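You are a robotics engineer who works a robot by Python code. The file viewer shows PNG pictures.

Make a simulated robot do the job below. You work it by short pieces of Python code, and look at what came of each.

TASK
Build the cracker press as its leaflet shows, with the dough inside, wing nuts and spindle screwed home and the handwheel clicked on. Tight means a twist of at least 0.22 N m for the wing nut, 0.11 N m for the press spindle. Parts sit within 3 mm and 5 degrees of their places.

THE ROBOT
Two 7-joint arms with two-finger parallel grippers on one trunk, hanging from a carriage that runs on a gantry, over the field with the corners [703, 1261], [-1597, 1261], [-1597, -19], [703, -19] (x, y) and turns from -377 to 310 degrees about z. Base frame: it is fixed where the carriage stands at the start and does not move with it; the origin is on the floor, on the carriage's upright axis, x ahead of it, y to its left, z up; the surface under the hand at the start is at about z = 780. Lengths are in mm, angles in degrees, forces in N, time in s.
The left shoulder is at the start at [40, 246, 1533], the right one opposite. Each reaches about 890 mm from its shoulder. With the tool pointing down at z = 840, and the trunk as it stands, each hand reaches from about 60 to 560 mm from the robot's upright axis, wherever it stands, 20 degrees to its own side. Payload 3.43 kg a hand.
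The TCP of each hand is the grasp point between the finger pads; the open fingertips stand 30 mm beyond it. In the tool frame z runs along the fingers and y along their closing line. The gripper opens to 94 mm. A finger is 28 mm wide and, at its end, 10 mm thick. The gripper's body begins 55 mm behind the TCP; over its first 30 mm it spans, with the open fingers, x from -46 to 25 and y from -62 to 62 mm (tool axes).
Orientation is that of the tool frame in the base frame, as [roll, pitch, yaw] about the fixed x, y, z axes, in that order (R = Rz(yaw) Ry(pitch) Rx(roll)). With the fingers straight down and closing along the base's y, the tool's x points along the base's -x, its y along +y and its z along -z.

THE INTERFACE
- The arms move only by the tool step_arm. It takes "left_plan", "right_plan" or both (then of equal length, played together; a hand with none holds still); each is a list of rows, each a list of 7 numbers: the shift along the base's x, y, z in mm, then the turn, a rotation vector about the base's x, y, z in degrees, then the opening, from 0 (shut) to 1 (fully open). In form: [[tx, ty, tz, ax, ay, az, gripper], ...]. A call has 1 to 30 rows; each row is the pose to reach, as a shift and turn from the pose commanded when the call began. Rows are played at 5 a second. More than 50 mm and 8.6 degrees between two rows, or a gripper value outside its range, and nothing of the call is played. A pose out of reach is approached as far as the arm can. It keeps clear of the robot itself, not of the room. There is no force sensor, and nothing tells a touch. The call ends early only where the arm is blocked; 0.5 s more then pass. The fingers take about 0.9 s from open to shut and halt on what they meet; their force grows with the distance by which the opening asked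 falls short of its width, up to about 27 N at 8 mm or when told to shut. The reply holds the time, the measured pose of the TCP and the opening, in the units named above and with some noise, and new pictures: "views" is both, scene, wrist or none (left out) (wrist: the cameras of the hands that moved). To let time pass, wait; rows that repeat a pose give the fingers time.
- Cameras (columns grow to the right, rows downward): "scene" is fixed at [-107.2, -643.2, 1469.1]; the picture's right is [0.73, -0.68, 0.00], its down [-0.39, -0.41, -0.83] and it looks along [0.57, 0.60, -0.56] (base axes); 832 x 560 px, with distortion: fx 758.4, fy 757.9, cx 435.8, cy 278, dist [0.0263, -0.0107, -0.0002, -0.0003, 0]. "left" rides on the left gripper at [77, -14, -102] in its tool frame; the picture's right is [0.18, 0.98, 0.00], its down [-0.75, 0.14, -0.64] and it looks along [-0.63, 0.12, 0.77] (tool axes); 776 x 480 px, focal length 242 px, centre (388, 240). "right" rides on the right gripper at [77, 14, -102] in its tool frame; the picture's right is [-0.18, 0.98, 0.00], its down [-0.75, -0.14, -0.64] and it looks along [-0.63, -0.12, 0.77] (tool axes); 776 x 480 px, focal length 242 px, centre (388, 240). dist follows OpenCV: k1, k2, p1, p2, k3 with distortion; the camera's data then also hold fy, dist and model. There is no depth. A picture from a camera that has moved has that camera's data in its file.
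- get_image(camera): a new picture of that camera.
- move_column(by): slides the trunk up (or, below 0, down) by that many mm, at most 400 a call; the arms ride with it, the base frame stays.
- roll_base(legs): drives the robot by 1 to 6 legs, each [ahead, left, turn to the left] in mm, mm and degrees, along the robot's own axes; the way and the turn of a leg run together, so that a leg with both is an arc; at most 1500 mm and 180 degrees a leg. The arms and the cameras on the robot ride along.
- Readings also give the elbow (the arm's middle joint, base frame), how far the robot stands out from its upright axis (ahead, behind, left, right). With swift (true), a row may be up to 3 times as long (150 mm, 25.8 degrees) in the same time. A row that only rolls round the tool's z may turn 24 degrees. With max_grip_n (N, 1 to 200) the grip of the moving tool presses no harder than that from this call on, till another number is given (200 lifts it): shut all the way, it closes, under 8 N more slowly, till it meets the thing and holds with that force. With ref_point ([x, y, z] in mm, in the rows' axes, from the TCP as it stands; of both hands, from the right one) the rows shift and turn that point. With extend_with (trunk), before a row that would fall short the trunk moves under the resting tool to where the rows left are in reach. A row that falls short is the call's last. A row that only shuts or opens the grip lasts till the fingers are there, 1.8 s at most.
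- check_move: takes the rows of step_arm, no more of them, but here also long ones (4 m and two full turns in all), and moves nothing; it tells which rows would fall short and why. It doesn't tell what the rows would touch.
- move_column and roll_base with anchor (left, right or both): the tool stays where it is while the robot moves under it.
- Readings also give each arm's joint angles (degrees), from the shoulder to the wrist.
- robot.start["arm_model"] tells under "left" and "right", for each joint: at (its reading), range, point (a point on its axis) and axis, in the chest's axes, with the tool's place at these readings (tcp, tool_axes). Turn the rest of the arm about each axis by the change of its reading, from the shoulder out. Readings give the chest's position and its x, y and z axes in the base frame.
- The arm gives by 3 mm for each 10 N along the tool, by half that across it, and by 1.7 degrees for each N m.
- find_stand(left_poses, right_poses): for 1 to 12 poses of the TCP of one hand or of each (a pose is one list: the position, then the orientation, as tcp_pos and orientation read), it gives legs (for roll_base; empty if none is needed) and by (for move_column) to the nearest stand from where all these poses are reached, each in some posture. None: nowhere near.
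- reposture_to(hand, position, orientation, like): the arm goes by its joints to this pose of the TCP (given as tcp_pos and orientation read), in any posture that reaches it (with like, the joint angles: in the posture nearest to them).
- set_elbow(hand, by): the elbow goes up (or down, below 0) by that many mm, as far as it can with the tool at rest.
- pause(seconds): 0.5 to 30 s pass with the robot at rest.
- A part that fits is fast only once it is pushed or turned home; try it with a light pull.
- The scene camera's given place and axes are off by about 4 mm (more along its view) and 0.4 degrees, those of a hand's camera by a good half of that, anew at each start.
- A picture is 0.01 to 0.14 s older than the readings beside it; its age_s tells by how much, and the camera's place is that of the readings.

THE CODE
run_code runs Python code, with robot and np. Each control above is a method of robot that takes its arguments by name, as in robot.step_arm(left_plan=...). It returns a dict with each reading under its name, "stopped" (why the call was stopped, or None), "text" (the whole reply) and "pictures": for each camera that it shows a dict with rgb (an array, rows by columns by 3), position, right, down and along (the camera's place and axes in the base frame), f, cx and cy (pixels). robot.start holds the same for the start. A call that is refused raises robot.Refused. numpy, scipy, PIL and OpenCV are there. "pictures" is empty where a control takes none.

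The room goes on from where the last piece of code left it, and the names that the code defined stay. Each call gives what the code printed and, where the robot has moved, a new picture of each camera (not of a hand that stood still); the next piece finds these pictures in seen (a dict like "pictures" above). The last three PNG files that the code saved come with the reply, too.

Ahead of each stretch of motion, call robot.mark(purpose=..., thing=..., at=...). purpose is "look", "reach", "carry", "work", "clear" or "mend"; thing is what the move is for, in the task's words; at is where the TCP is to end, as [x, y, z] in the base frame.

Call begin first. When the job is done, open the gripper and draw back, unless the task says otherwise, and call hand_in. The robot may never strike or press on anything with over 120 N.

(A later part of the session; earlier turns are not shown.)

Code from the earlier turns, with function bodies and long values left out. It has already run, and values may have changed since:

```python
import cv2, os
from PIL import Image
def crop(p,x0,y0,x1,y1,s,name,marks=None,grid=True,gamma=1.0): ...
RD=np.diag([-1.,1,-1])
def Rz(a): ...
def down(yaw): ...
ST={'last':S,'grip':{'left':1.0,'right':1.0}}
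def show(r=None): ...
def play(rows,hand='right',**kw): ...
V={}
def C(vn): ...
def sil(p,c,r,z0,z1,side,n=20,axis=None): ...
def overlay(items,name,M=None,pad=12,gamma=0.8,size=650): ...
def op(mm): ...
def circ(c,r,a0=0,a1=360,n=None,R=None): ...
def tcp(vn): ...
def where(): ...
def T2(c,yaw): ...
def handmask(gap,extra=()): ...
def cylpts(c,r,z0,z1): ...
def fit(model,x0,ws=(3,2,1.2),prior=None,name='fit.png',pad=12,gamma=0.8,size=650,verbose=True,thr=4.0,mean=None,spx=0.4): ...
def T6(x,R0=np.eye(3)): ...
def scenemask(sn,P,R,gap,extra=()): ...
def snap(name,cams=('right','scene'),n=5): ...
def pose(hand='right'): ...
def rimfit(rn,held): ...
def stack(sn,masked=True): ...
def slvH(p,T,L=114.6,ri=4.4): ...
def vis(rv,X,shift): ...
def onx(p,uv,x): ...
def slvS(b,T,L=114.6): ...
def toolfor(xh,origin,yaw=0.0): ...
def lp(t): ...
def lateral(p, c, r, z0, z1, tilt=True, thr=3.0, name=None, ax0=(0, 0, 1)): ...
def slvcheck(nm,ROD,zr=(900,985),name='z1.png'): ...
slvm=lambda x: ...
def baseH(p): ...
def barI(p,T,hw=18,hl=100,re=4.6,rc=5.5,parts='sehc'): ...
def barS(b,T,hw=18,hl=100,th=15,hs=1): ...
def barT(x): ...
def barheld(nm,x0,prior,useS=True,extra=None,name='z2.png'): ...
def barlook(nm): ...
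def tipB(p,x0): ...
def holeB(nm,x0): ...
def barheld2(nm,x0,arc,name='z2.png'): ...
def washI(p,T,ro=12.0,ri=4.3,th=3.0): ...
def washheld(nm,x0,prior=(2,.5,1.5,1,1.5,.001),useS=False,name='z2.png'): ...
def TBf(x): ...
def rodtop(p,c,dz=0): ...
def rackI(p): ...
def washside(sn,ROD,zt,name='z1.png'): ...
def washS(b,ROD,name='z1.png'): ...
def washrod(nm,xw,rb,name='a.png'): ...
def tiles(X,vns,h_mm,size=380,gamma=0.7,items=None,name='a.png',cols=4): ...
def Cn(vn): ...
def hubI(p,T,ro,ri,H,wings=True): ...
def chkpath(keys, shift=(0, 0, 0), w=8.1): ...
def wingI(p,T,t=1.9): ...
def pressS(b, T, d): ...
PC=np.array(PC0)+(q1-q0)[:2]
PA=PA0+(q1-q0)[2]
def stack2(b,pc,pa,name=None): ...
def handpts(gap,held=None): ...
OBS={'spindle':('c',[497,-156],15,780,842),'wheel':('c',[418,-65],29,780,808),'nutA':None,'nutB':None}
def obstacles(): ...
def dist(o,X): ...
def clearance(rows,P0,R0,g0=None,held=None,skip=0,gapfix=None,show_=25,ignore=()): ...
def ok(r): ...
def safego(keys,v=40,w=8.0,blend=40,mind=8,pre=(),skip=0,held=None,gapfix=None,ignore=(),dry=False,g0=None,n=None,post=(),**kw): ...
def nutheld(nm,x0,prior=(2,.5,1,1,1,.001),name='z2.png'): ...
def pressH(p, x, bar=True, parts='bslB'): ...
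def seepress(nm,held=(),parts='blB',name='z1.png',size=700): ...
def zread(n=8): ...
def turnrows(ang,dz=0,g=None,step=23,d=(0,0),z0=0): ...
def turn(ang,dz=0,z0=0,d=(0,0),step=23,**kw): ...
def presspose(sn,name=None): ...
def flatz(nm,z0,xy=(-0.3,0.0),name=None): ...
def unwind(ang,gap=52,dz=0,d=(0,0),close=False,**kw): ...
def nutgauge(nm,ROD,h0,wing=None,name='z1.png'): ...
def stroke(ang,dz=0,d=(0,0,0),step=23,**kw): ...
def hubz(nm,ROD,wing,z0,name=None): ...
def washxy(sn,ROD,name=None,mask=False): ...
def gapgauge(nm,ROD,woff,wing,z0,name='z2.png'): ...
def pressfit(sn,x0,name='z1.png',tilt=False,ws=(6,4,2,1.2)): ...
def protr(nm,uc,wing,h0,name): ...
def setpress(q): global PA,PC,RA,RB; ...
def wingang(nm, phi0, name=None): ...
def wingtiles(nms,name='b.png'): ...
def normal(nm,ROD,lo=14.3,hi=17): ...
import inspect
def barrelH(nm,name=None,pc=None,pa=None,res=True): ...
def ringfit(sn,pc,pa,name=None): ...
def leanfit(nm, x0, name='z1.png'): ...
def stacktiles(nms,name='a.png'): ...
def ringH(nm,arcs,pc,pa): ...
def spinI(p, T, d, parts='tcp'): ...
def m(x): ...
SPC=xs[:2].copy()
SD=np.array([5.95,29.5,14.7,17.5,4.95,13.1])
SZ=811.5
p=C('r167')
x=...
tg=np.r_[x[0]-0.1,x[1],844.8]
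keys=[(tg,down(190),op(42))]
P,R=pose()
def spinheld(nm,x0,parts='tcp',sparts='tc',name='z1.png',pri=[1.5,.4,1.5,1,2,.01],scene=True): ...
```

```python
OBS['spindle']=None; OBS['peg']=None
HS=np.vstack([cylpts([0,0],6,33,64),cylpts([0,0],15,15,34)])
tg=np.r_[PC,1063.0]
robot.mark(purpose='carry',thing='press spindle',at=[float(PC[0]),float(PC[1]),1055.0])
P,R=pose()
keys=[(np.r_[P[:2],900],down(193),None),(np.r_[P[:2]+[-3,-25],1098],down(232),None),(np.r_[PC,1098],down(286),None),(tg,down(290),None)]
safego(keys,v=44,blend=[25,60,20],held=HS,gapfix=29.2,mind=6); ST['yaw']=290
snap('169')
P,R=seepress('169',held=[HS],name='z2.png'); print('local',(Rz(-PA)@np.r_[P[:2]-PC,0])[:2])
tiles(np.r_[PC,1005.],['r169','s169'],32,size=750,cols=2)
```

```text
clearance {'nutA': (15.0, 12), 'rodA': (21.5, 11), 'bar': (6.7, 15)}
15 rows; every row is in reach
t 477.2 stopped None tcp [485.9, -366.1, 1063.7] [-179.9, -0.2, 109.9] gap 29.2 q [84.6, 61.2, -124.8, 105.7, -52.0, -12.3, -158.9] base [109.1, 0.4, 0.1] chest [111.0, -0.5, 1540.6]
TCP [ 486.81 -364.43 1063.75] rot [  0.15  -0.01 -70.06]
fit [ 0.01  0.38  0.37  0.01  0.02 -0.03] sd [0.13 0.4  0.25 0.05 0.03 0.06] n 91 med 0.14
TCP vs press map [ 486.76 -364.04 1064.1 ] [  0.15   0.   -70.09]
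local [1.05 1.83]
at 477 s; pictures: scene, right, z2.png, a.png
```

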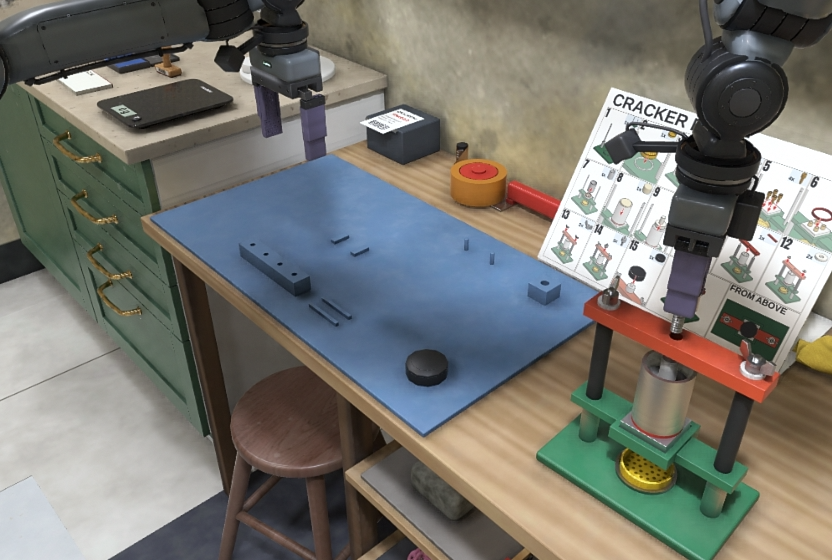

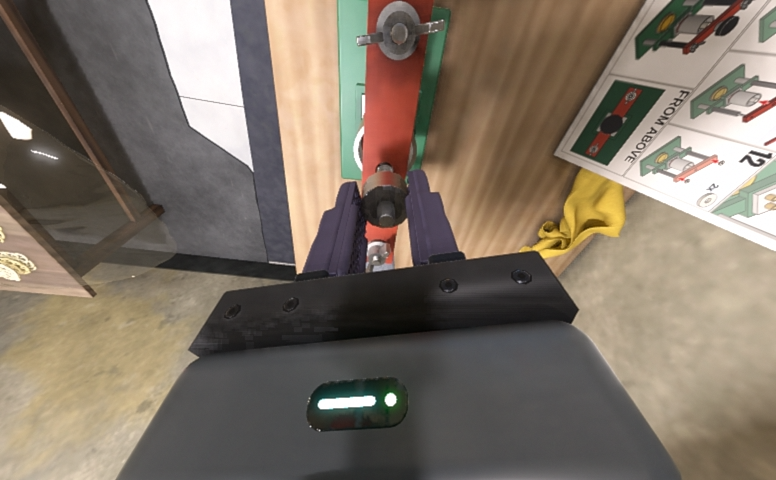

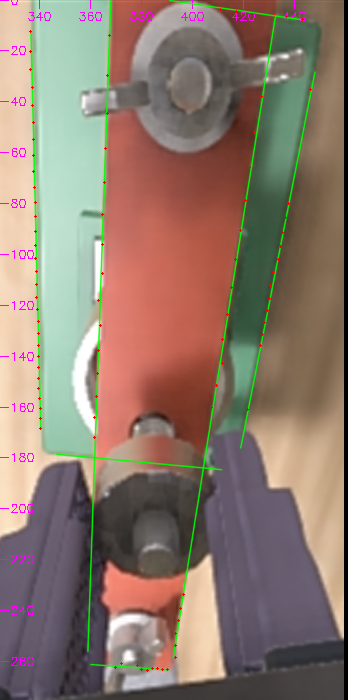

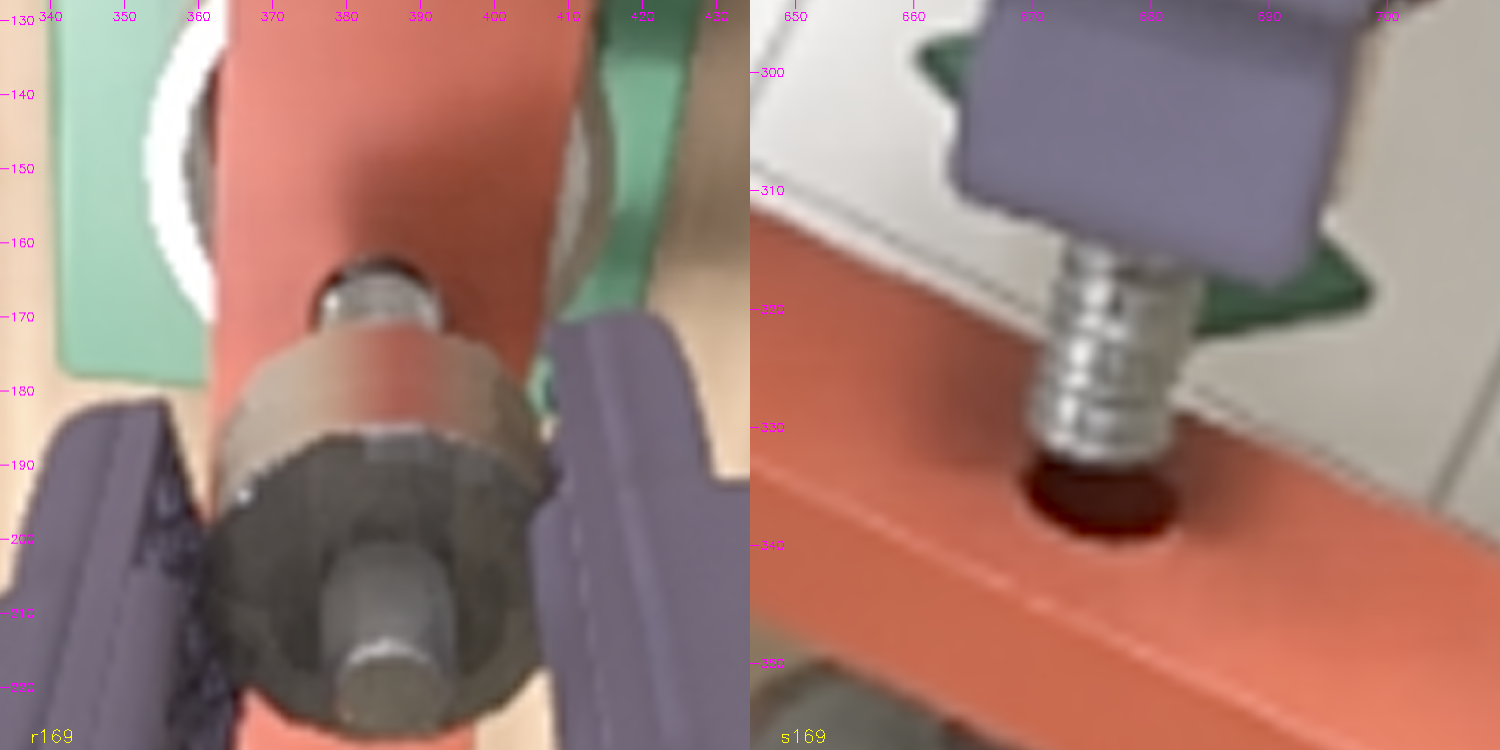

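```python
def tipvshole(nm,zt,name='z1.png'):
    rn,sn='r'+nm,'s'+nm; P,R=tcp(rn); p=C(rn); p['mask']=handmask(V[rn]['read']['right_finger_gap']-3); b=Cn(sn)
    Ap=np.degrees(np.arctan2(*(p['position'][:2]-PC)[::-1])); Ab=np.degrees(np.arctan2(*(b['position'][:2]-PC)[::-1]))
    def hm(x): 
        c=np.r_[x[:2],992.]; return [(p,circ(c,x[2],Ap-75,Ap+75,14)),(b,circ(c,x[2],Ab-110,Ab+110,20))]
    h=fit(hm,[*PC,6.5],prior=[1.5,1.5,.3],ws=(2,1.5,1),name=None,thr=3)
    def sm(x):
        c=np.r_[x[:2],x[2]]; ax=np.array([x[3],x[4],57.3]); ax/=np.linalg.norm(ax); top=c+ax*29.5
        return [(b,sil(b,c,5.9,3,15,s_,10,ax)) for s_ in (1,-1)]+[(b,circ(c,5.4,Ab-40,Ab+40,6)),(p,circ(c+ax*0.8,5.9,Ap-70,Ap+70,12)),(p,circ(top,14.7,Ap-60,Ap-20,6)),(p,circ(top,14.7,Ap+25,Ap+60,6)),(p,circ(top+ax*17.5,14.7,Ap+125,Ap+160,6)),(p,circ(top+ax*17.5,14.7,Ap-160,Ap-125,6))]+[(p,sil(p,c,4.95,50,58,s_,6,ax)) for s_ in (1,-1)]
    s=fit(sm,[*P[:2],zt,0,0],prior=[1.5,1.5,1.5,1,1],ws=(2,1.5,1),name=None,thr=3)
    overlay(hm(h)+sm(s),name,None,8,.8,700); print('hole',h,'tip',s,'tip-hole',s[:2]-h[:2],'tip-TCP',s[:3]-P); return h,s
h,s=tipvshole('169',1000)
```

```text
fit [ 485.71 -366.08    6.51] sd [0.18 0.13 0.1 ] n 27 med 0.09
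fit [ 485.93 -363.79  998.71    1.19   -1.78] sd [0.15 0.1  0.18 0.2  0.27] n 59 med 0.17
hole [ 485.71 -366.08    6.51] tip [ 485.93 -363.79  998.71    1.19   -1.78] tip-hole [0.23 2.3 ] tip-TCP [ -0.82   0.26 -65.39]
at 477 s; pictures: z1.png
```

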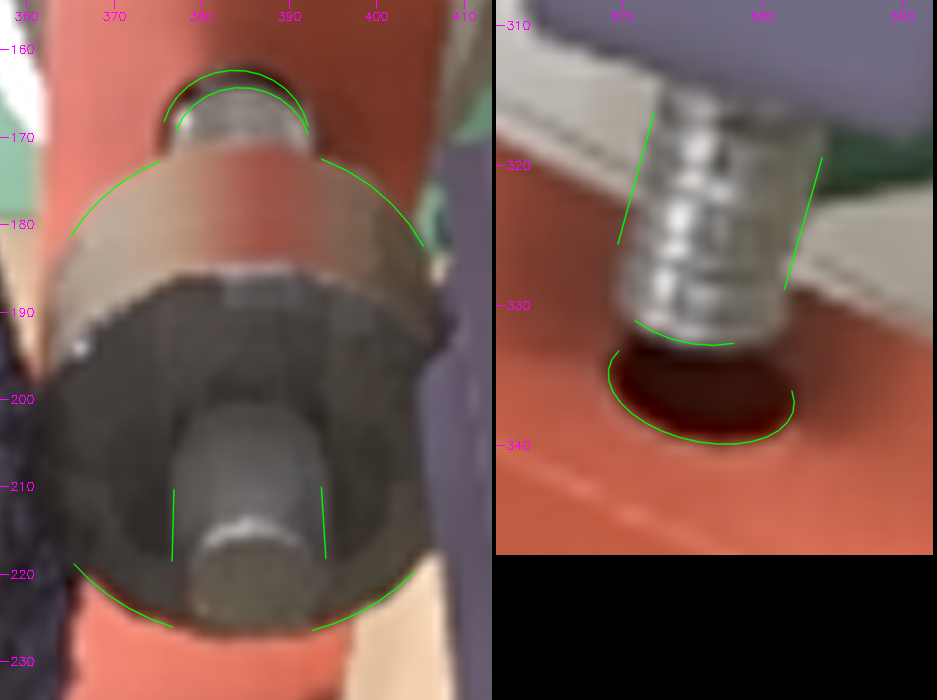

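```python
src=inspect.getsource(tipvshole).replace('ax*29.5','ax*31.7').replace('4.95,50,58','4.95,52,60').replace('prior=[1.5,1.5,1.5,1,1]','prior=[1.5,1.5,1.5,.5,.5]'); exec(src)
SD[1]=31.7
h,s=tipvshole('169',999,None) if False else tipvshole('169',999)
d=np.r_[h[:2]-s[:2],993.4-s[2]]; print(d)
r=play(np.array([[*(d*[0.8,0.8,0.6]),0,0,0,0.0],[*d,0,0,0,0.0]]),views='none'); show(r); ok(r); where()
snap('170'); h,s=tipvshole('170',993.4)
```

```text
fit [ 485.71 -366.08    6.51] sd [0.18 0.13 0.1 ] n 27 med 0.09
fit [ 486.19 -363.94  998.43    0.7     0.18] sd [0.15 0.11 0.19 0.17 0.22] n 60 med 0.18
hole [ 485.71 -366.08    6.51] tip [ 486.19 -363.94  998.43    0.7     0.18] tip-hole [0.49 2.14] tip-TCP [ -0.56   0.1  -65.67]
[-0.49 -2.14 -5.03]
t 477.9 stopped None tcp [486.4, -366.7, 1059.0] [-180.0, -0.1, 109.8] gap 29.2 q [84.0, 61.2, -125.0, 105.2, -51.3, -12.5, -159.3] base [109.2, 0.4, 0.1] chest [111.0, -0.5, 1540.6]
TCP [ 485.92 -366.29 1058.72] rot [  0.22   0.11 -70.2 ]
fit [ 485.25 -366.88    6.01] sd [0.15 0.12 0.1 ] n 29 med 0.15
fit [ 485.18 -365.63  994.09    0.8     0.4 ] sd [0.14 0.1  0.18 0.16 0.21] n 63 med 0.13
hole [ 485.25 -366.88    6.01] tip [ 485.18 -365.63  994.09    0.8     0.4 ] tip-hole [-0.07  1.25] tip-TCP [ -0.74   0.66 -64.63]
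at 478 s; pictures: scene, right, z1.png
```

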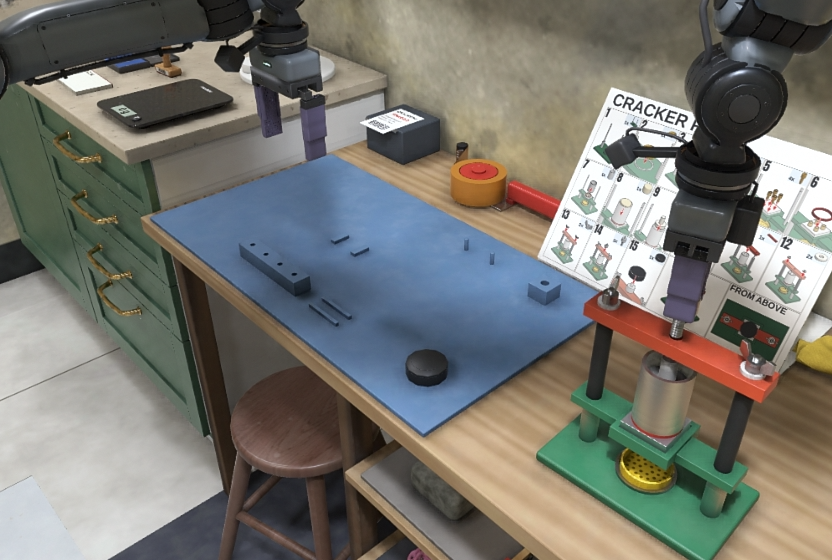

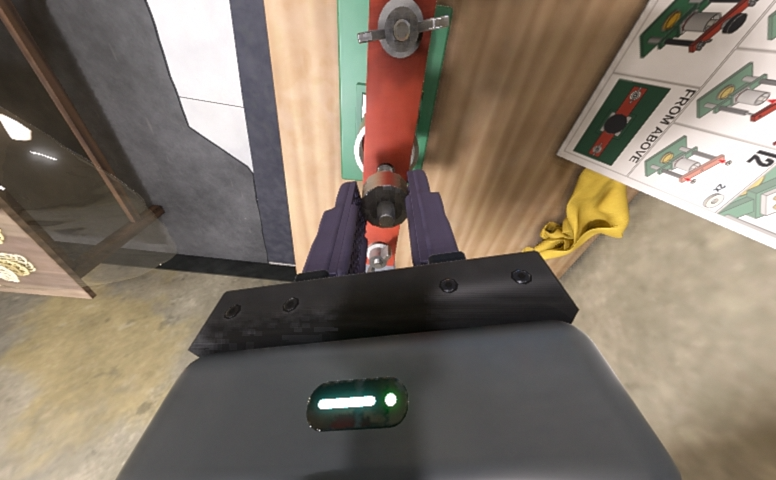

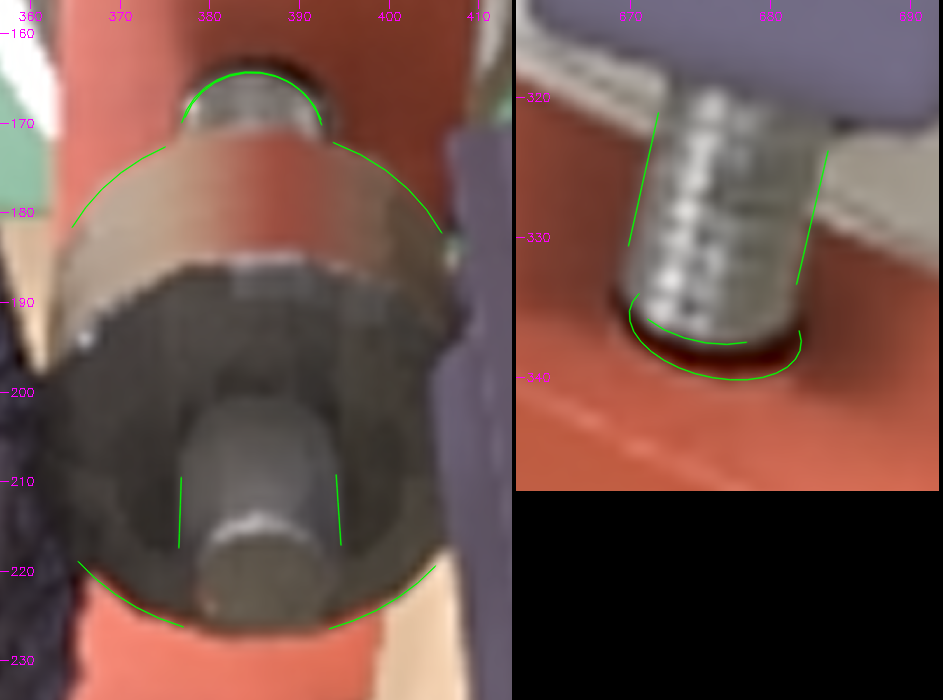

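```python
d=np.array([0.3,-0.1,0])
z0=pose()[0][2]
r=play(np.array([[*(d+[0,0,z_]),0,0,0,0.0] for z_ in (-1.2,-3,-5,-6.5)]),views='none'); show(r); ok(r); P=where()
snap('171'); P,R=pose(); print('dz',P[2]-z0)
tiles(np.r_[PC,1005.],['r171','s171'],32,size=700,cols=2)
```

```text
t 479.1 stopped None tcp [485.6, -367.1, 1052.3] [179.9, -0.1, 109.8] gap 29.2 q [83.1, 60.7, -125.1, 104.3, -50.4, -12.6, -159.6] base [109.1, 0.4, 0.1] chest [111.0, -0.5, 1540.6]
TCP [ 485.66 -366.68 1052.19] rot [  0.15   0.02 -70.19]
dz -6.531891854902369
at 479 s; pictures: scene, right, a.png
```

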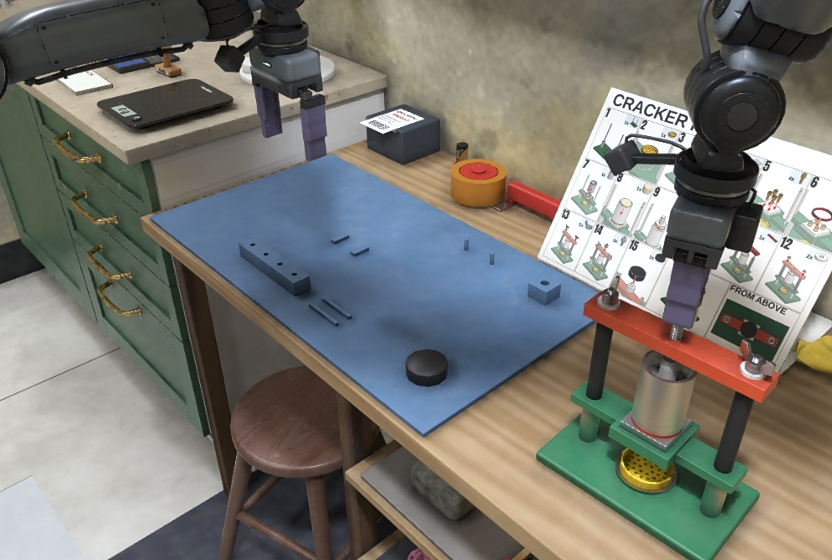

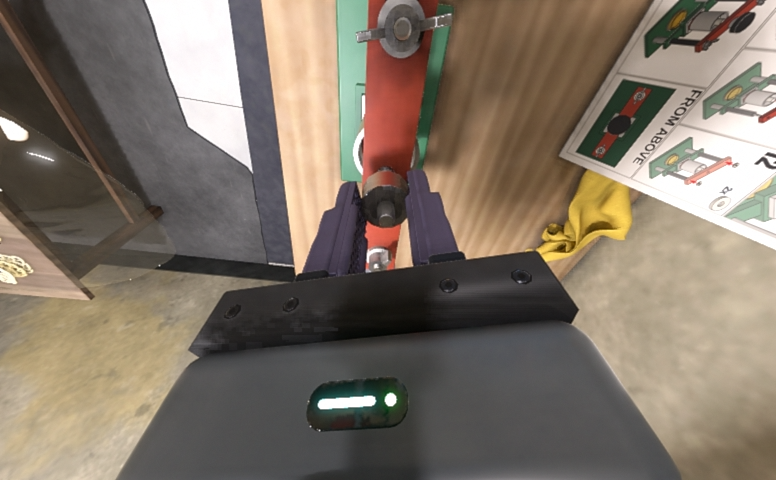

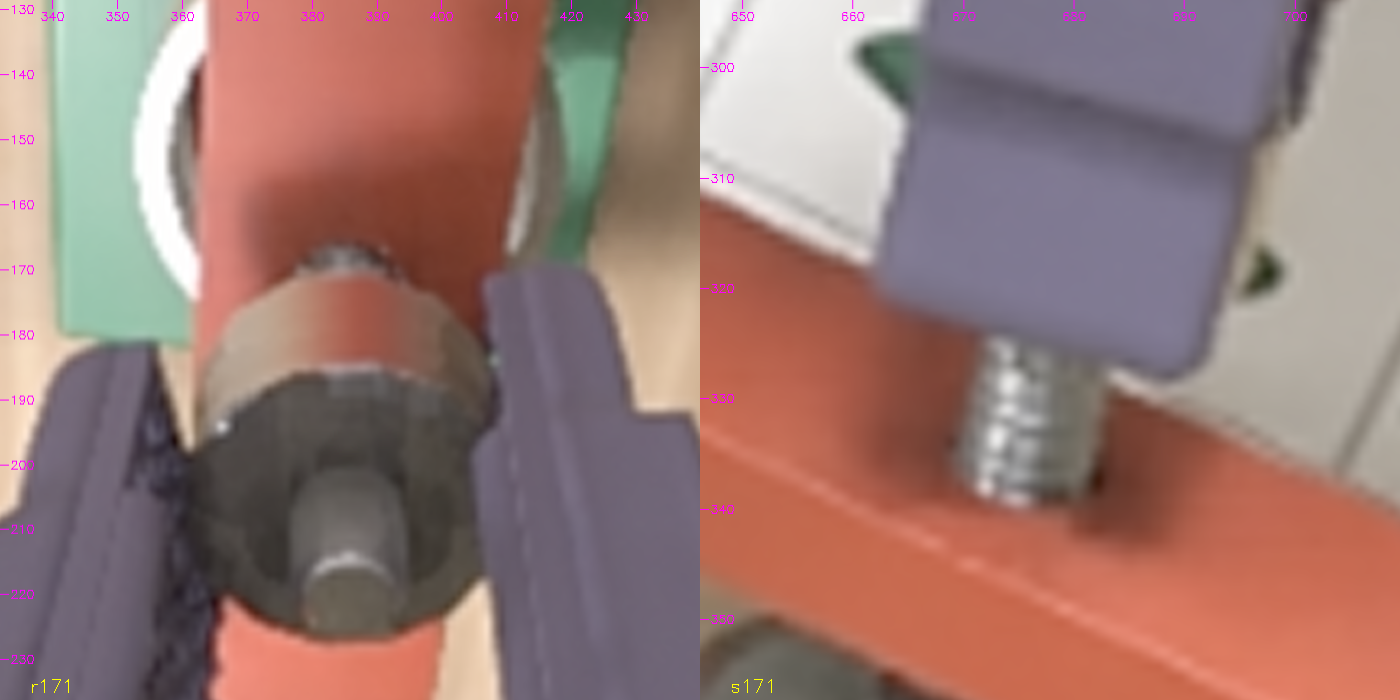

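```python
zc=P[2]; log=[]
for i in range(5):
    r=play(np.array([[0,0,-2.8,0,0,0,0.0],[0,0,-5,0,0,0,0.0]]),views='none'); ok(r); zc-=5
    P,R=pose(); log.append((zc,P[2])); print(round(zc,2),P.round(2),r['right_finger_gap'])
    if P[2]-zc>1.0: break
snap('172'); tiles(np.r_[PC,1000.],['r172','s172'],36,size=700,cols=2)
```

```text
1047.19 [ 486.36 -367.16 1047.24] 29.2
1042.19 [ 485.05 -366.98 1044.45] 29.2
at 481 s; pictures: scene, right, a.png
```

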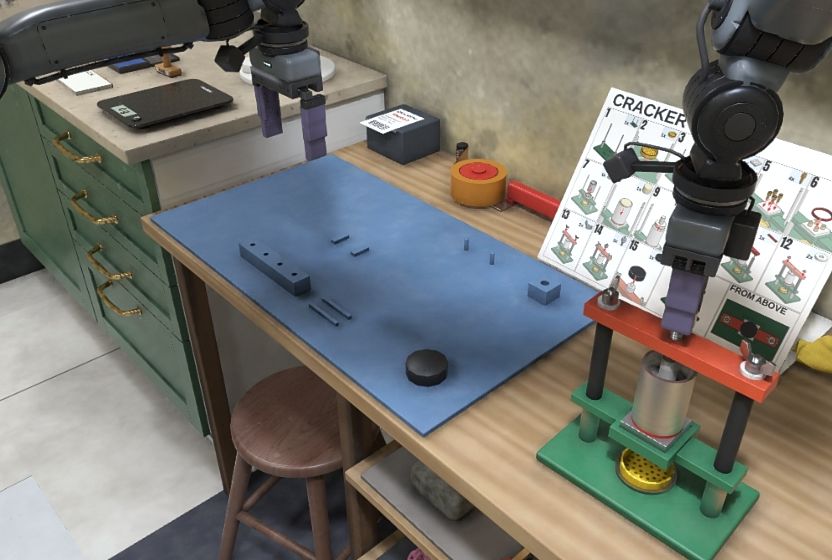

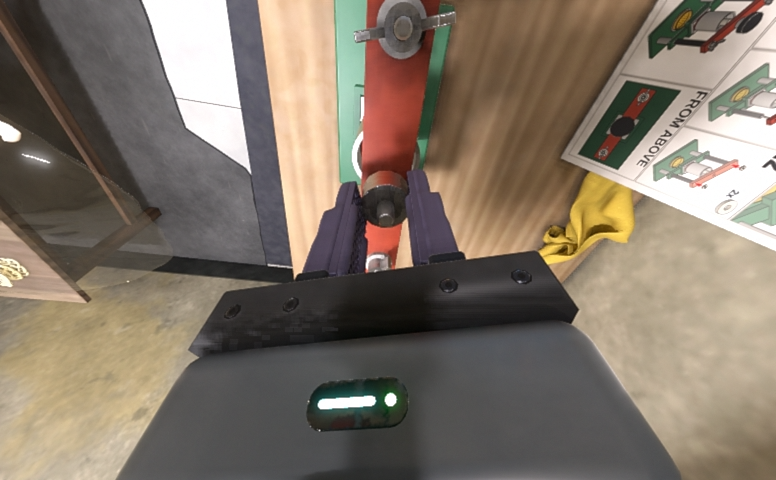

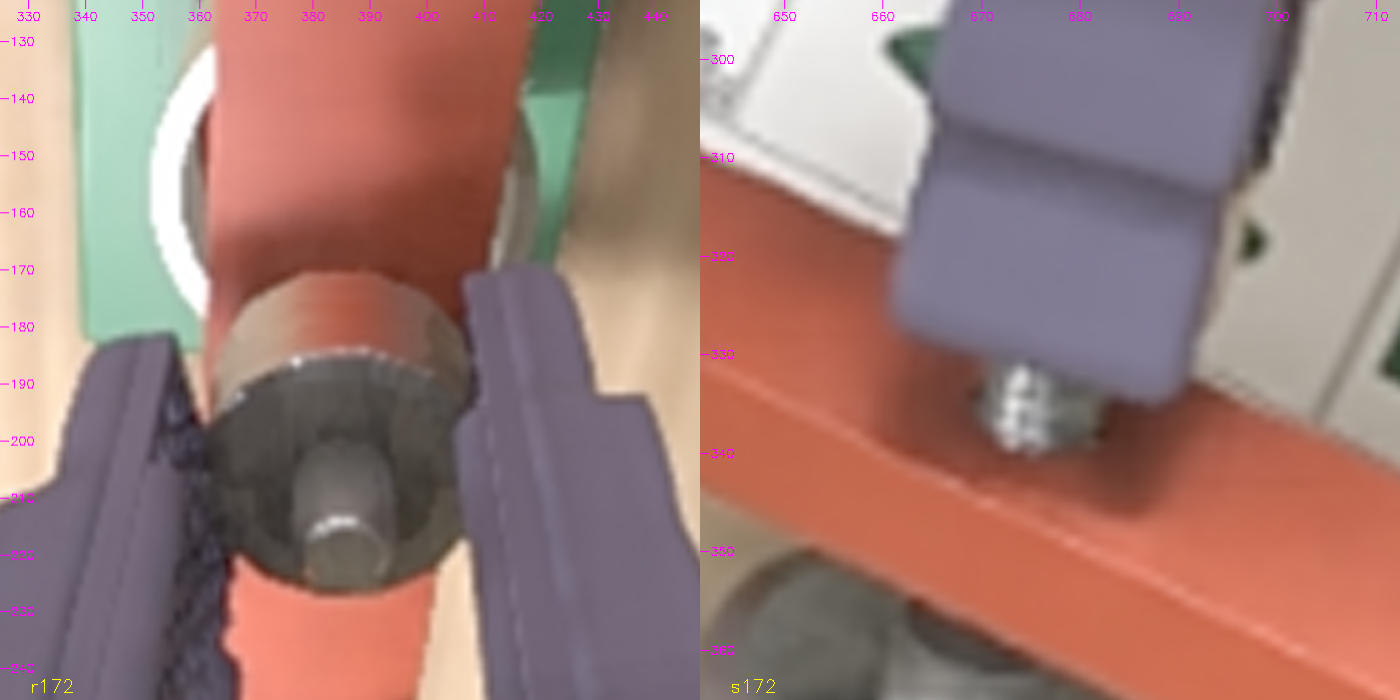

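```python
robot.mark(purpose='work',thing='press spindle',at=[float(PC[0]),float(PC[1]),1026.0])
print(r["right joints allow a turn about the tool's z of"])
rows=turnrows(-335,dz=-2.8,g=0.0,z0=0.6,d=(0,0.4)); print(robot.check_move(right_plan=rows.round(4).tolist())['text'][:200])
turn(-335,dz=-2.8,z0=0.6,d=(0,0.4)); zc+=-2.2
snap('173'); P,R=pose(); print(zc,P,P[:2]-PC)
q=pressfit('s173',np.r_[PC,PA],None); print(q[:3]-np.r_[PC,PA])
tiles(np.r_[PC,1000.],['r172','r173','s173'],36,size=600,cols=3)
```

```text
[340.0, -10.0]
every row is in reach
t 484.1 stopped None tcp [486.8, -366.8, 1041.9] [179.8, -0.3, 134.5] gap 28.9 q [54.0, 64.0, -87.0, 101.2, -62.9, -20.1, 167.2] base [109.1, 0.4, 0.1] chest [110.7, 0.7, 1540.4]
TCP [ 487.04 -366.13 1041.57] rot [  0.28   0.07 -45.31]
1039.9852534014071 [ 487.04 -366.13 1041.57] [ 1.24 -0.2 ]
fit [ 485.83 -366.01    3.28    0.      0.     -0.  ] sd [0.07 0.05 0.06 0.   0.   0.  ] n 246 med 0.19
[ 0.06 -0.12  0.01]
at 484 s; pictures: scene, right, a.png
```

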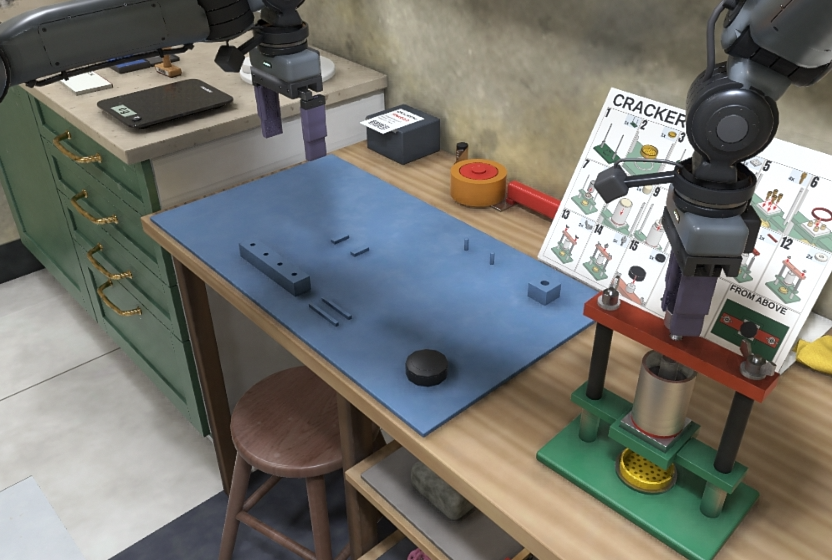

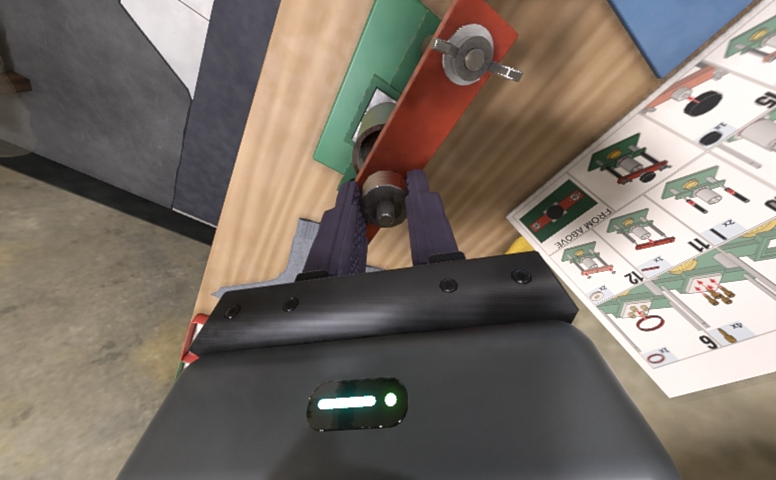

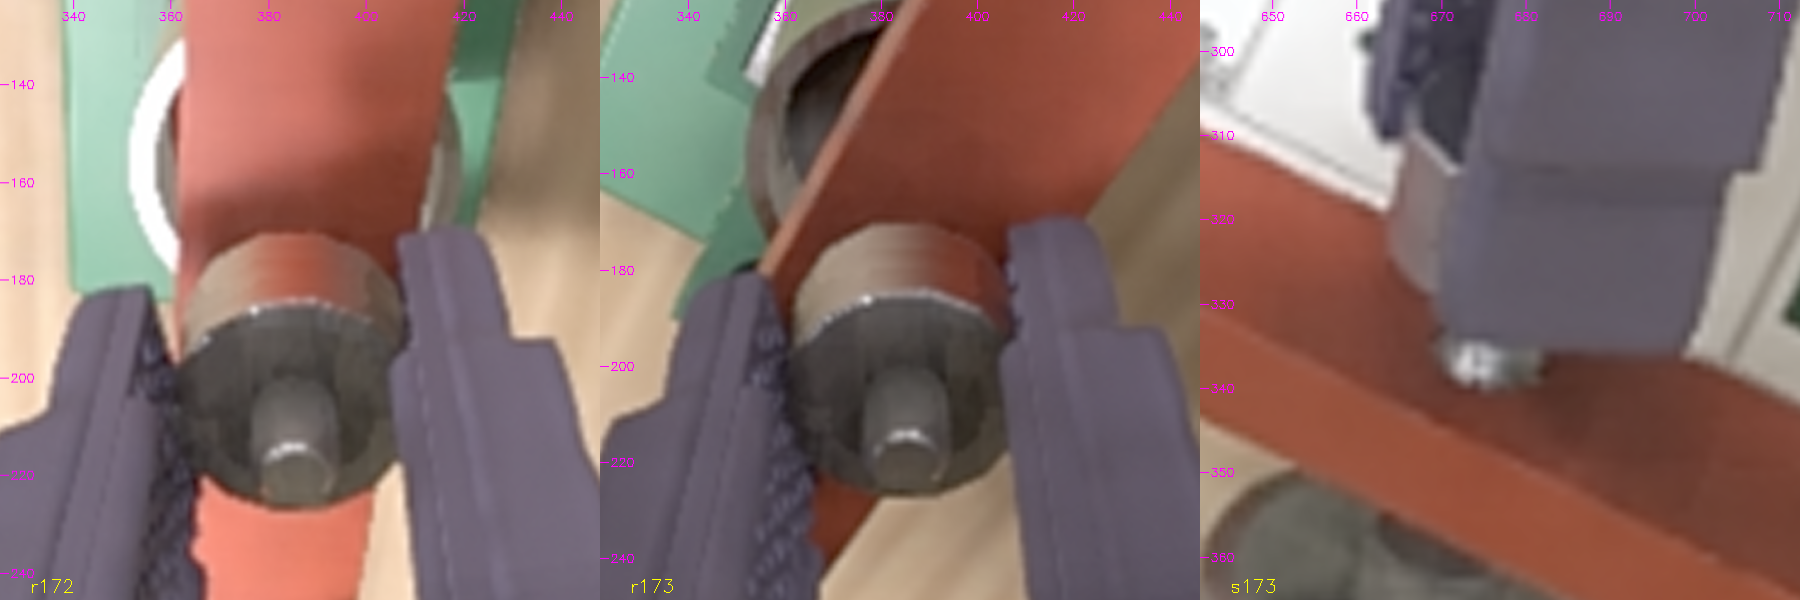

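```python
def spincheck(nm):
    snap(nm); P,R=pose(); g=ST['last']['right_finger_gap']; q=pressfit('s'+nm,np.r_[PC,PA],None,ws=(4,3,2,1.2))
    print('gap',g,'TCP-axis',P[:2]-PC,'z',P[2],'press',q[:3]-np.r_[PC,PA])
    assert 27.5<g<31 and np.linalg.norm(P[:2]-PC)<3.2 and np.abs(q[:3]-np.r_[PC,PA]).max()<1.0
    return P
TURNED=335
unwind(335,gap=44,dz=1.3,d=(-0.2,0.3)); P,R=pose(); print('open',P[:2]-PC,P[2]); assert np.linalg.norm(P[:2]-PC)<2.5
stroke(-335,dz=-2.8); TURNED+=335; P=spincheck('174')
unwind(335,gap=44,dz=0); P,R=pose(); print('open',P[:2]-PC,P[2]); assert np.linalg.norm(P[:2]-PC)<2.5
stroke(-335,dz=-2.8); TURNED+=335; P=spincheck('175')
tiles(np.r_[PC,995.],['r174','r175','s174','s175'],40,size=480,cols=4)
```

```text
t 488.3 stopped None tcp [485.9, -367.5, 1041.4] [179.9, -0.4, 109.9] gap 44.2 q [83.7, 59.8, -127.2, 103.6, -48.5, -11.9, -159.6] base [109.1, 0.4, 0.1] chest [110.6, 0.7, 1538.1]
TCP [ 485.71 -366.57 1041.56] rot [  0.44   0.34 -70.13]
open [-0.1  -0.63] 1041.5581838256155
t 492.9 stopped None tcp [485.7, -366.4, 1037.9] [179.8, -0.1, 134.8] gap 29.3 q [53.8, 64.1, -87.3, 101.2, -62.3, -20.2, 166.9] base [109.2, 0.4, 0.1] chest [111.9, 1.6, 1538.4]
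TCP [ 485.65 -365.52 1038.02] rot [  0.41  -0.01 -45.21]
fit [ 485.82 -366.01    3.27    0.      0.     -0.  ] sd [0.07 0.05 0.06 0.   0.   0.  ] n 246 med 0.18
gap 29.3 TCP-axis [-0.16  0.42] z 1038.0204434354378 press [ 0.05 -0.13  0.  ]
t 497.0 stopped None tcp [485.4, -367.7, 1037.7] [179.9, -0.1, 109.8] gap 44.0 q [82.8, 59.2, -127.3, 102.9, -47.8, -12.3, -159.7] base [109.2, 0.4, 0.1] chest [110.8, -0.1, 1539.7]
TCP [ 484.74 -366.39 1037.21] rot [  0.21   0.01 -70.18]
open [-1.07 -0.46] 1037.2136194829206
t 501.2 stopped None tcp [486.1, -366.4, 1035.2] [180.0, -0.2, 134.6] gap 28.8 q [53.7, 63.8, -87.5, 100.8, -62.1, -20.2, 166.8] base [109.2, 0.4, 0.1] chest [111.5, 0.5, 1536.6]
TCP [ 486.11 -365.81 1035.13] rot [  0.21   0.1  -45.27]
fit [ 485.82 -366.02    3.28    0.      0.     -0.  ] sd [0.07 0.05 0.06 0.   0.   0.  ] n 245 med 0.17
gap 28.8 TCP-axis [0.3  0.12] z 1035.128960930517 press [ 0.05 -0.13  0.01]
at 501 s; pictures: scene, right, a.png
```

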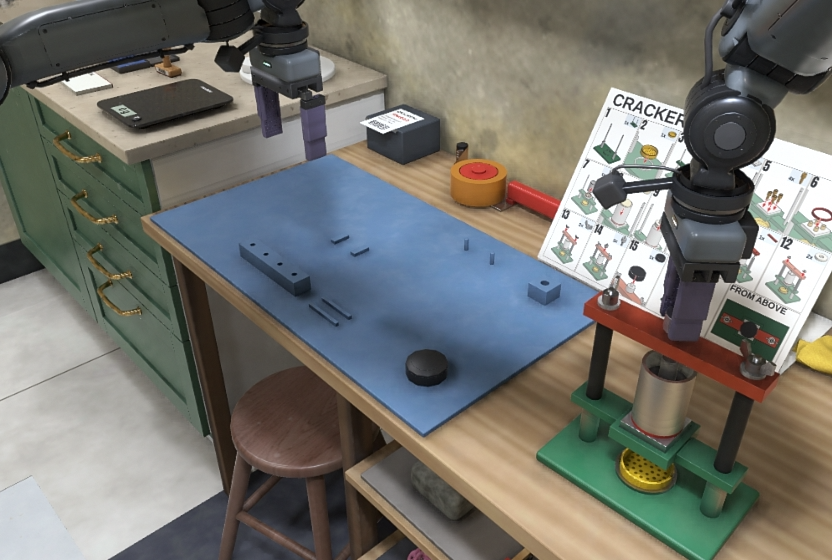

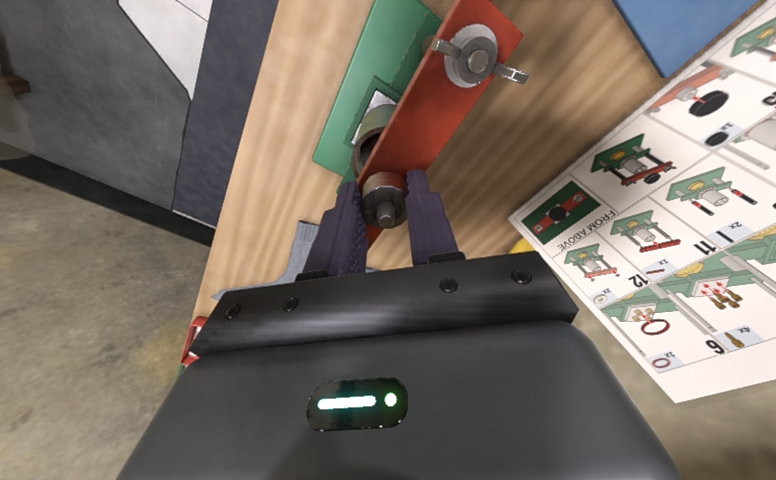

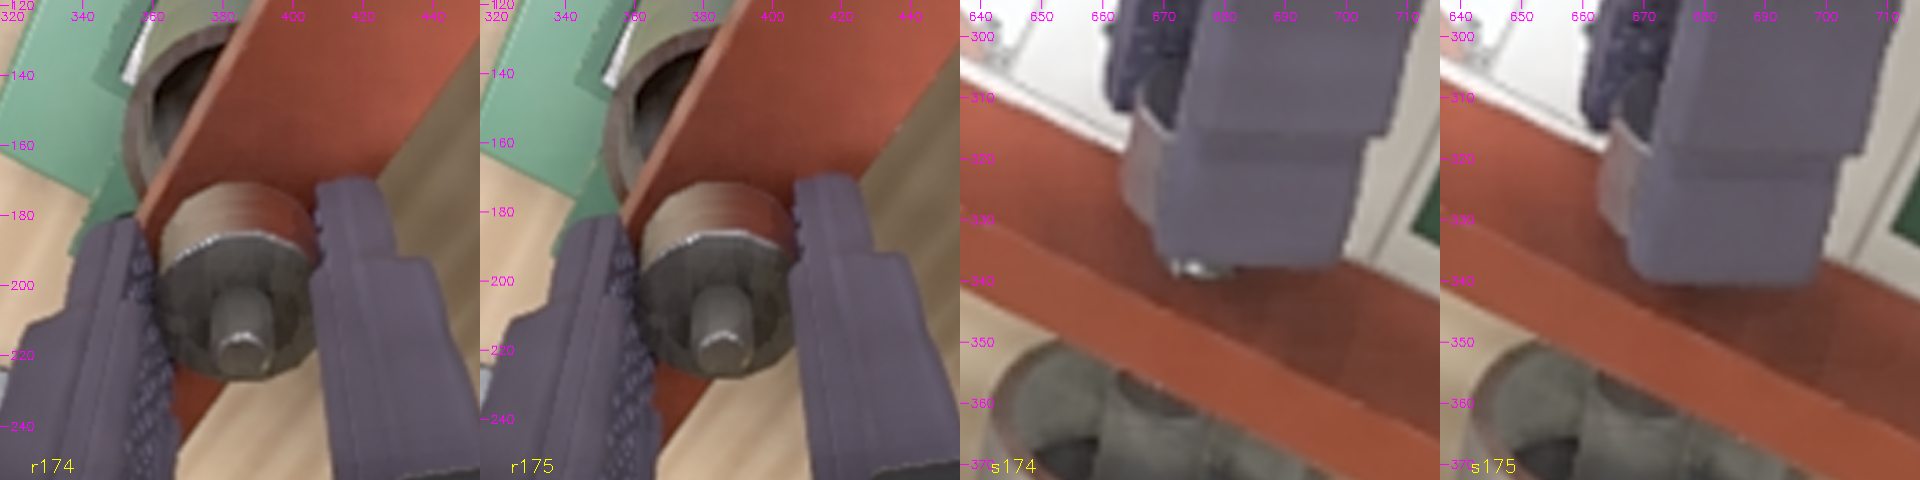

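```python
ims=[]
for vn,b in [('r175',(580,150,670,210)),('r175',(650,70,740,130)),('r158',(130,160,210,225)),('r160',(135,170,215,235))]:
    o=crop(V[vn],*b,6,None,gamma=.9); o=cv2.resize(o,(540,380)); ims.append(o)
Image.fromarray(np.vstack([np.hstack(ims[:2]),np.hstack(ims[2:])])).save('b.png')
tiles(np.array([470.5,-363,958.]),['r71','r72','s72','r80','r87','r93','s88','s73'] if 's73' in V else ['r71','r72','s72','r80'],36,size=440,name='a.png')
```

```text
at 501 s; pictures: b.png, a.png
```

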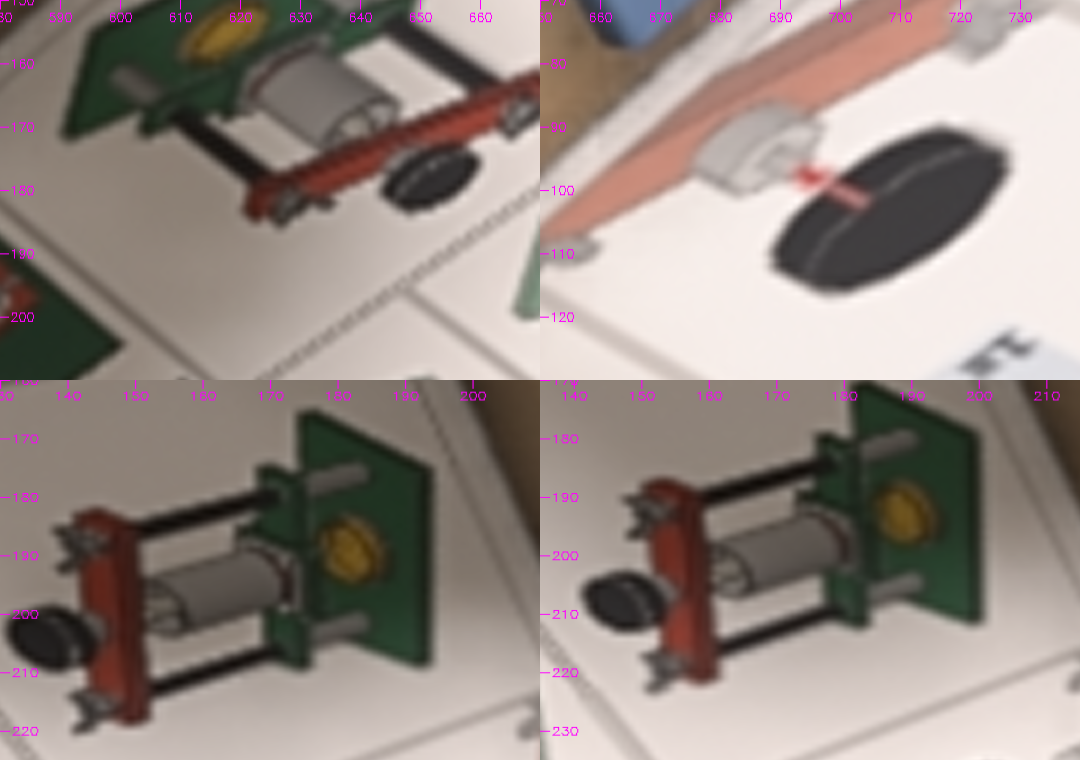

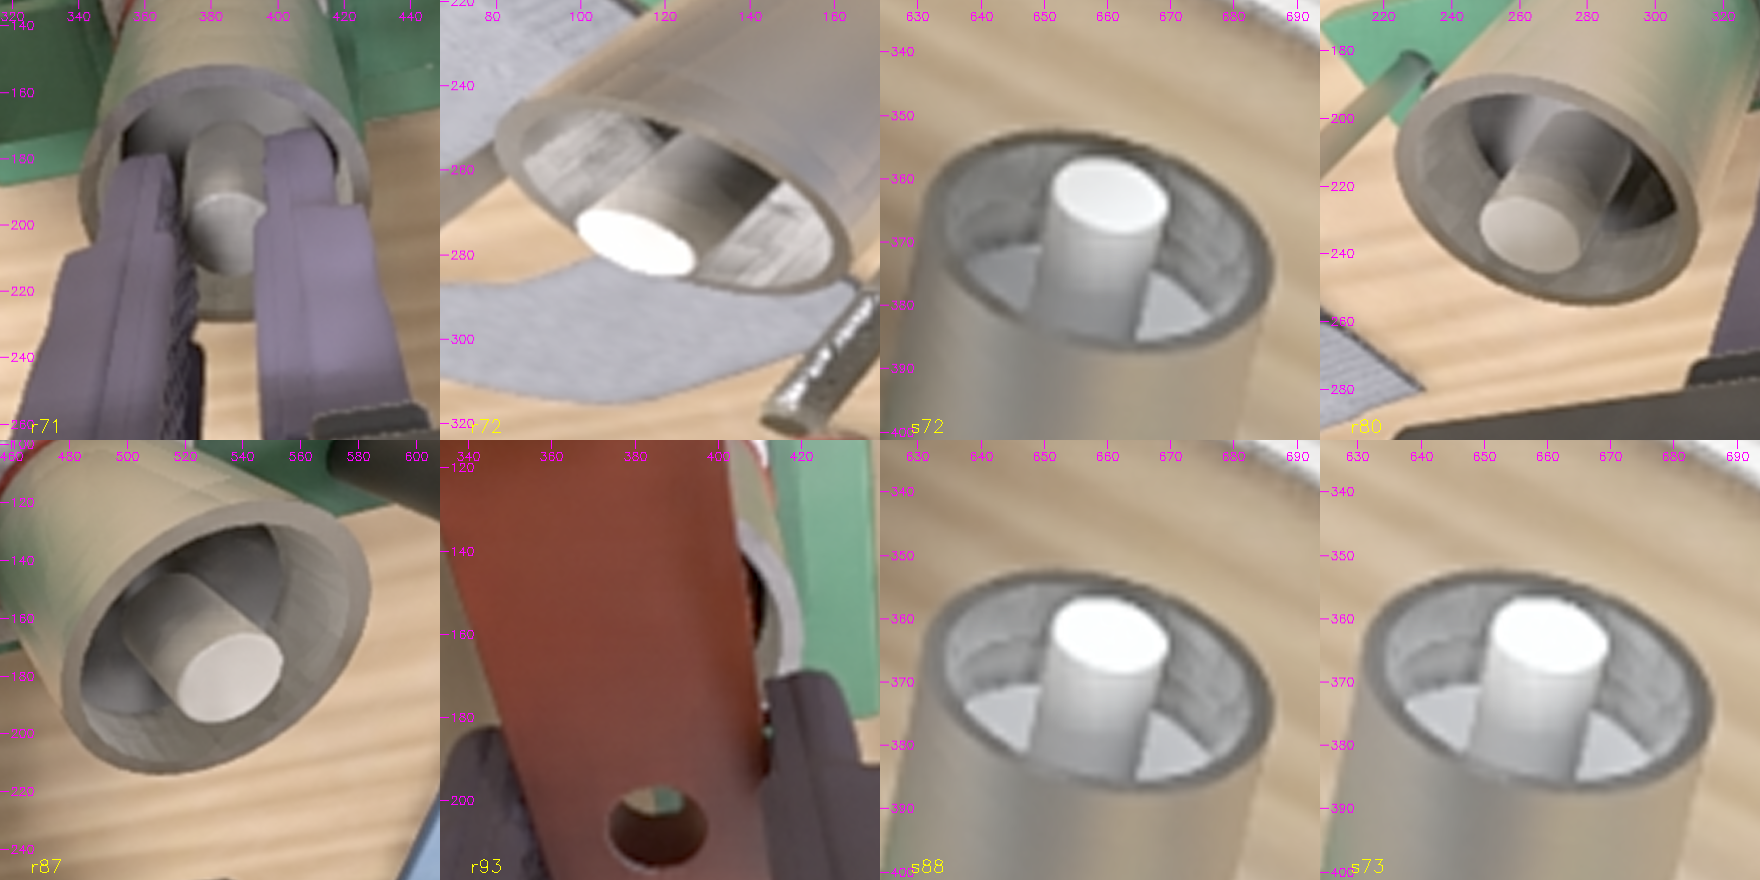

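```python
def collarz(nm,z0,name=None):
    P,R=seepress(nm,held=[cylpts([0,0],16,0,36)],name=None); p=C('r'+nm); p['mask']=handmask(V['r'+nm]['read']['right_finger_gap']-3)
    A=np.degrees(np.arctan2(*(p['position'][:2]-PC)[::-1])); d=np.array([np.cos(np.radians(A)),np.sin(np.radians(A)),0]); e=np.array([-d[1],d[0],0])
    def m(x):
        c=np.r_[485.75,-366.0,x[0]]+e*x[1]; return [(p,circ(c,14.7,A-60,A+60,24)),(p,circ(c+[0,0,17.5],14.7,A+125,A+235,22))]
    x=fit(m,[z0,0],prior=[3,1],ws=(2.5,1.5,1.2),name=name,thr=2.5,size=500,verbose=False); print(nm,'collar underside',x.round(2)); return x[0]
for nm,z_ in [('172',1011),('173',1008.2),('174',1005.4),('175',1002.6)]: collarz(nm,z_)
unwind(335,gap=44,dz=0.3); P,R=pose(); print('open',P[:2]-PC,P[2]); assert np.linalg.norm(P[:2]-PC)<2.5
stroke(-335,dz=-2.8); TURNED+=335; P=spincheck('176'); z_=collarz('176',999.8); assert abs(ST['last']['right_orientation'][2]-134.65)<0.45
unwind(335,gap=44,dz=0.2); P,R=pose(); print('open',P[:2]-PC,P[2]); assert np.linalg.norm(P[:2]-PC)<2.5
stroke(-135,dz=-1.1); TURNED+=135; P=spincheck('177'); z_=collarz('177',998.7,'z1.png'); print(TURNED,ST['yaw'])
```

```text
fit [ 0.83  0.22  0.62 -0.   -0.01  0.03] sd [0.12 0.4  0.31 0.05 0.03 0.05] n 76 med 0.14
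TCP vs press map [ 485.94 -366.77 1045.07] [  0.42  -0.06 -70.18]
172 collar underside [1011.53   -0.09]
fit [-0.66 -0.31  0.31  0.05  0.11  0.03] sd [0.16 0.19 0.31 0.04 0.04 0.06] n 81 med 0.14
TCP vs press map [ 486.21 -366.32 1041.74] [  0.29   0.19 -45.28]
173 collar underside [1007.86   -0.03]
fit [ 0.73 -0.56  0.9   0.04  0.11 -0.1 ] sd [0.15 0.18 0.3  0.04 0.03 0.06] n 84 med 0.13
TCP vs press map [ 486.07 -366.06 1038.79] [  0.41   0.11 -45.31]
174 collar underside [1004.6    -0.25]
fit [ 0.24 -0.18  0.24  0.08  0.06 -0.09] sd [0.15 0.18 0.29 0.04 0.03 0.06] n 81 med 0.14
TCP vs press map [ 486.13 -365.91 1035.23] [  0.26   0.19 -45.36]
175 collar underside [1002.05   -0.18]
t 505.5 stopped None tcp [485.6, -367.1, 1035.2] [-179.9, -0.3, 109.7] gap 44.0 q [83.1, 58.7, -128.1, 102.6, -47.2, -12.1, -159.5] base [109.2, 0.4, 0.1] chest [111.7, 0.8, 1538.9]
TCP [ 485.43 -366.15 1035.36] rot [  0.16   0.17 -70.14]
open [-0.38 -0.22] 1035.3647717650347
t 509.8 stopped None tcp [484.7, -367.8, 1033.9] [179.9, -0.2, 134.7] gap 29.1 q [52.6, 63.5, -86.4, 100.2, -62.0, -20.5, 166.1] base [109.1, 0.4, 0.1] chest [110.9, -0.2, 1539.2]
TCP [ 484.75 -365.88 1032.83] rot [  0.26   0.25 -45.3 ]
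fit [ 485.81 -366.      3.29    0.      0.     -0.  ] sd [0.07 0.05 0.06 0.   0.   0.  ] n 247 med 0.17
gap 29.1 TCP-axis [-1.06  0.05] z 1032.8315588210614 press [ 0.04 -0.12  0.02]
fit [ 1.14 -0.3  -0.09  0.07  0.01  0.06] sd [0.14 0.17 0.29 0.04 0.03 0.06] n 79 med 0.10
TCP vs press map [ 485.93 -366.01 1032.66] [  0.33   0.28 -45.24]
176 collar underside [999.55  -0.04]
t 514.2 stopped None tcp [484.1, -368.4, 1033.5] [179.7, -0.1, 109.8] gap 44.0 q [81.9, 59.1, -126.9, 102.5, -47.1, -12.8, -160.0] base [109.1, 0.4, 0.1] chest [110.7, 1.6, 1539.2]
TCP [ 484.17 -367.19 1033.07] rot [  0.32  -0.22 -70.31]
open [-1.64 -1.26] 1033.0687320756356
t 516.6 stopped None tcp [485.1, -367.0, 1031.9] [180.0, 0.1, -24.8] gap 29.2 q [69.5, 62.1, -109.5, 101.3, -54.3, -16.2, -29.6] base [109.1, 0.4, 0.1] chest [110.7, 1.8, 1539.6]
TCP [ 483.89 -366.15 1031.6 ] rot [  0.12   0.12 155.24]
fit [ 485.83 -366.04    3.25    0.      0.     -0.  ] sd [0.07 0.05 0.05 0.   0.   0.  ] n 255 med 0.18
gap 29.2 TCP-axis [-1.91 -0.22] z 1031.5961453302295 press [ 0.06 -0.15 -0.02]
fit [ 0.11  0.67  0.75  0.03 -0.04 -0.1 ] sd [0.16 0.2  0.22 0.04 0.04 0.05] n 145 med 0.21
TCP vs press map [ 484.15 -365.31 1032.33] [  0.08   0.06 155.15]
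177 collar underside [998.27   0.11]
1475 155
at 517 s; pictures: scene, right, z1.png
```

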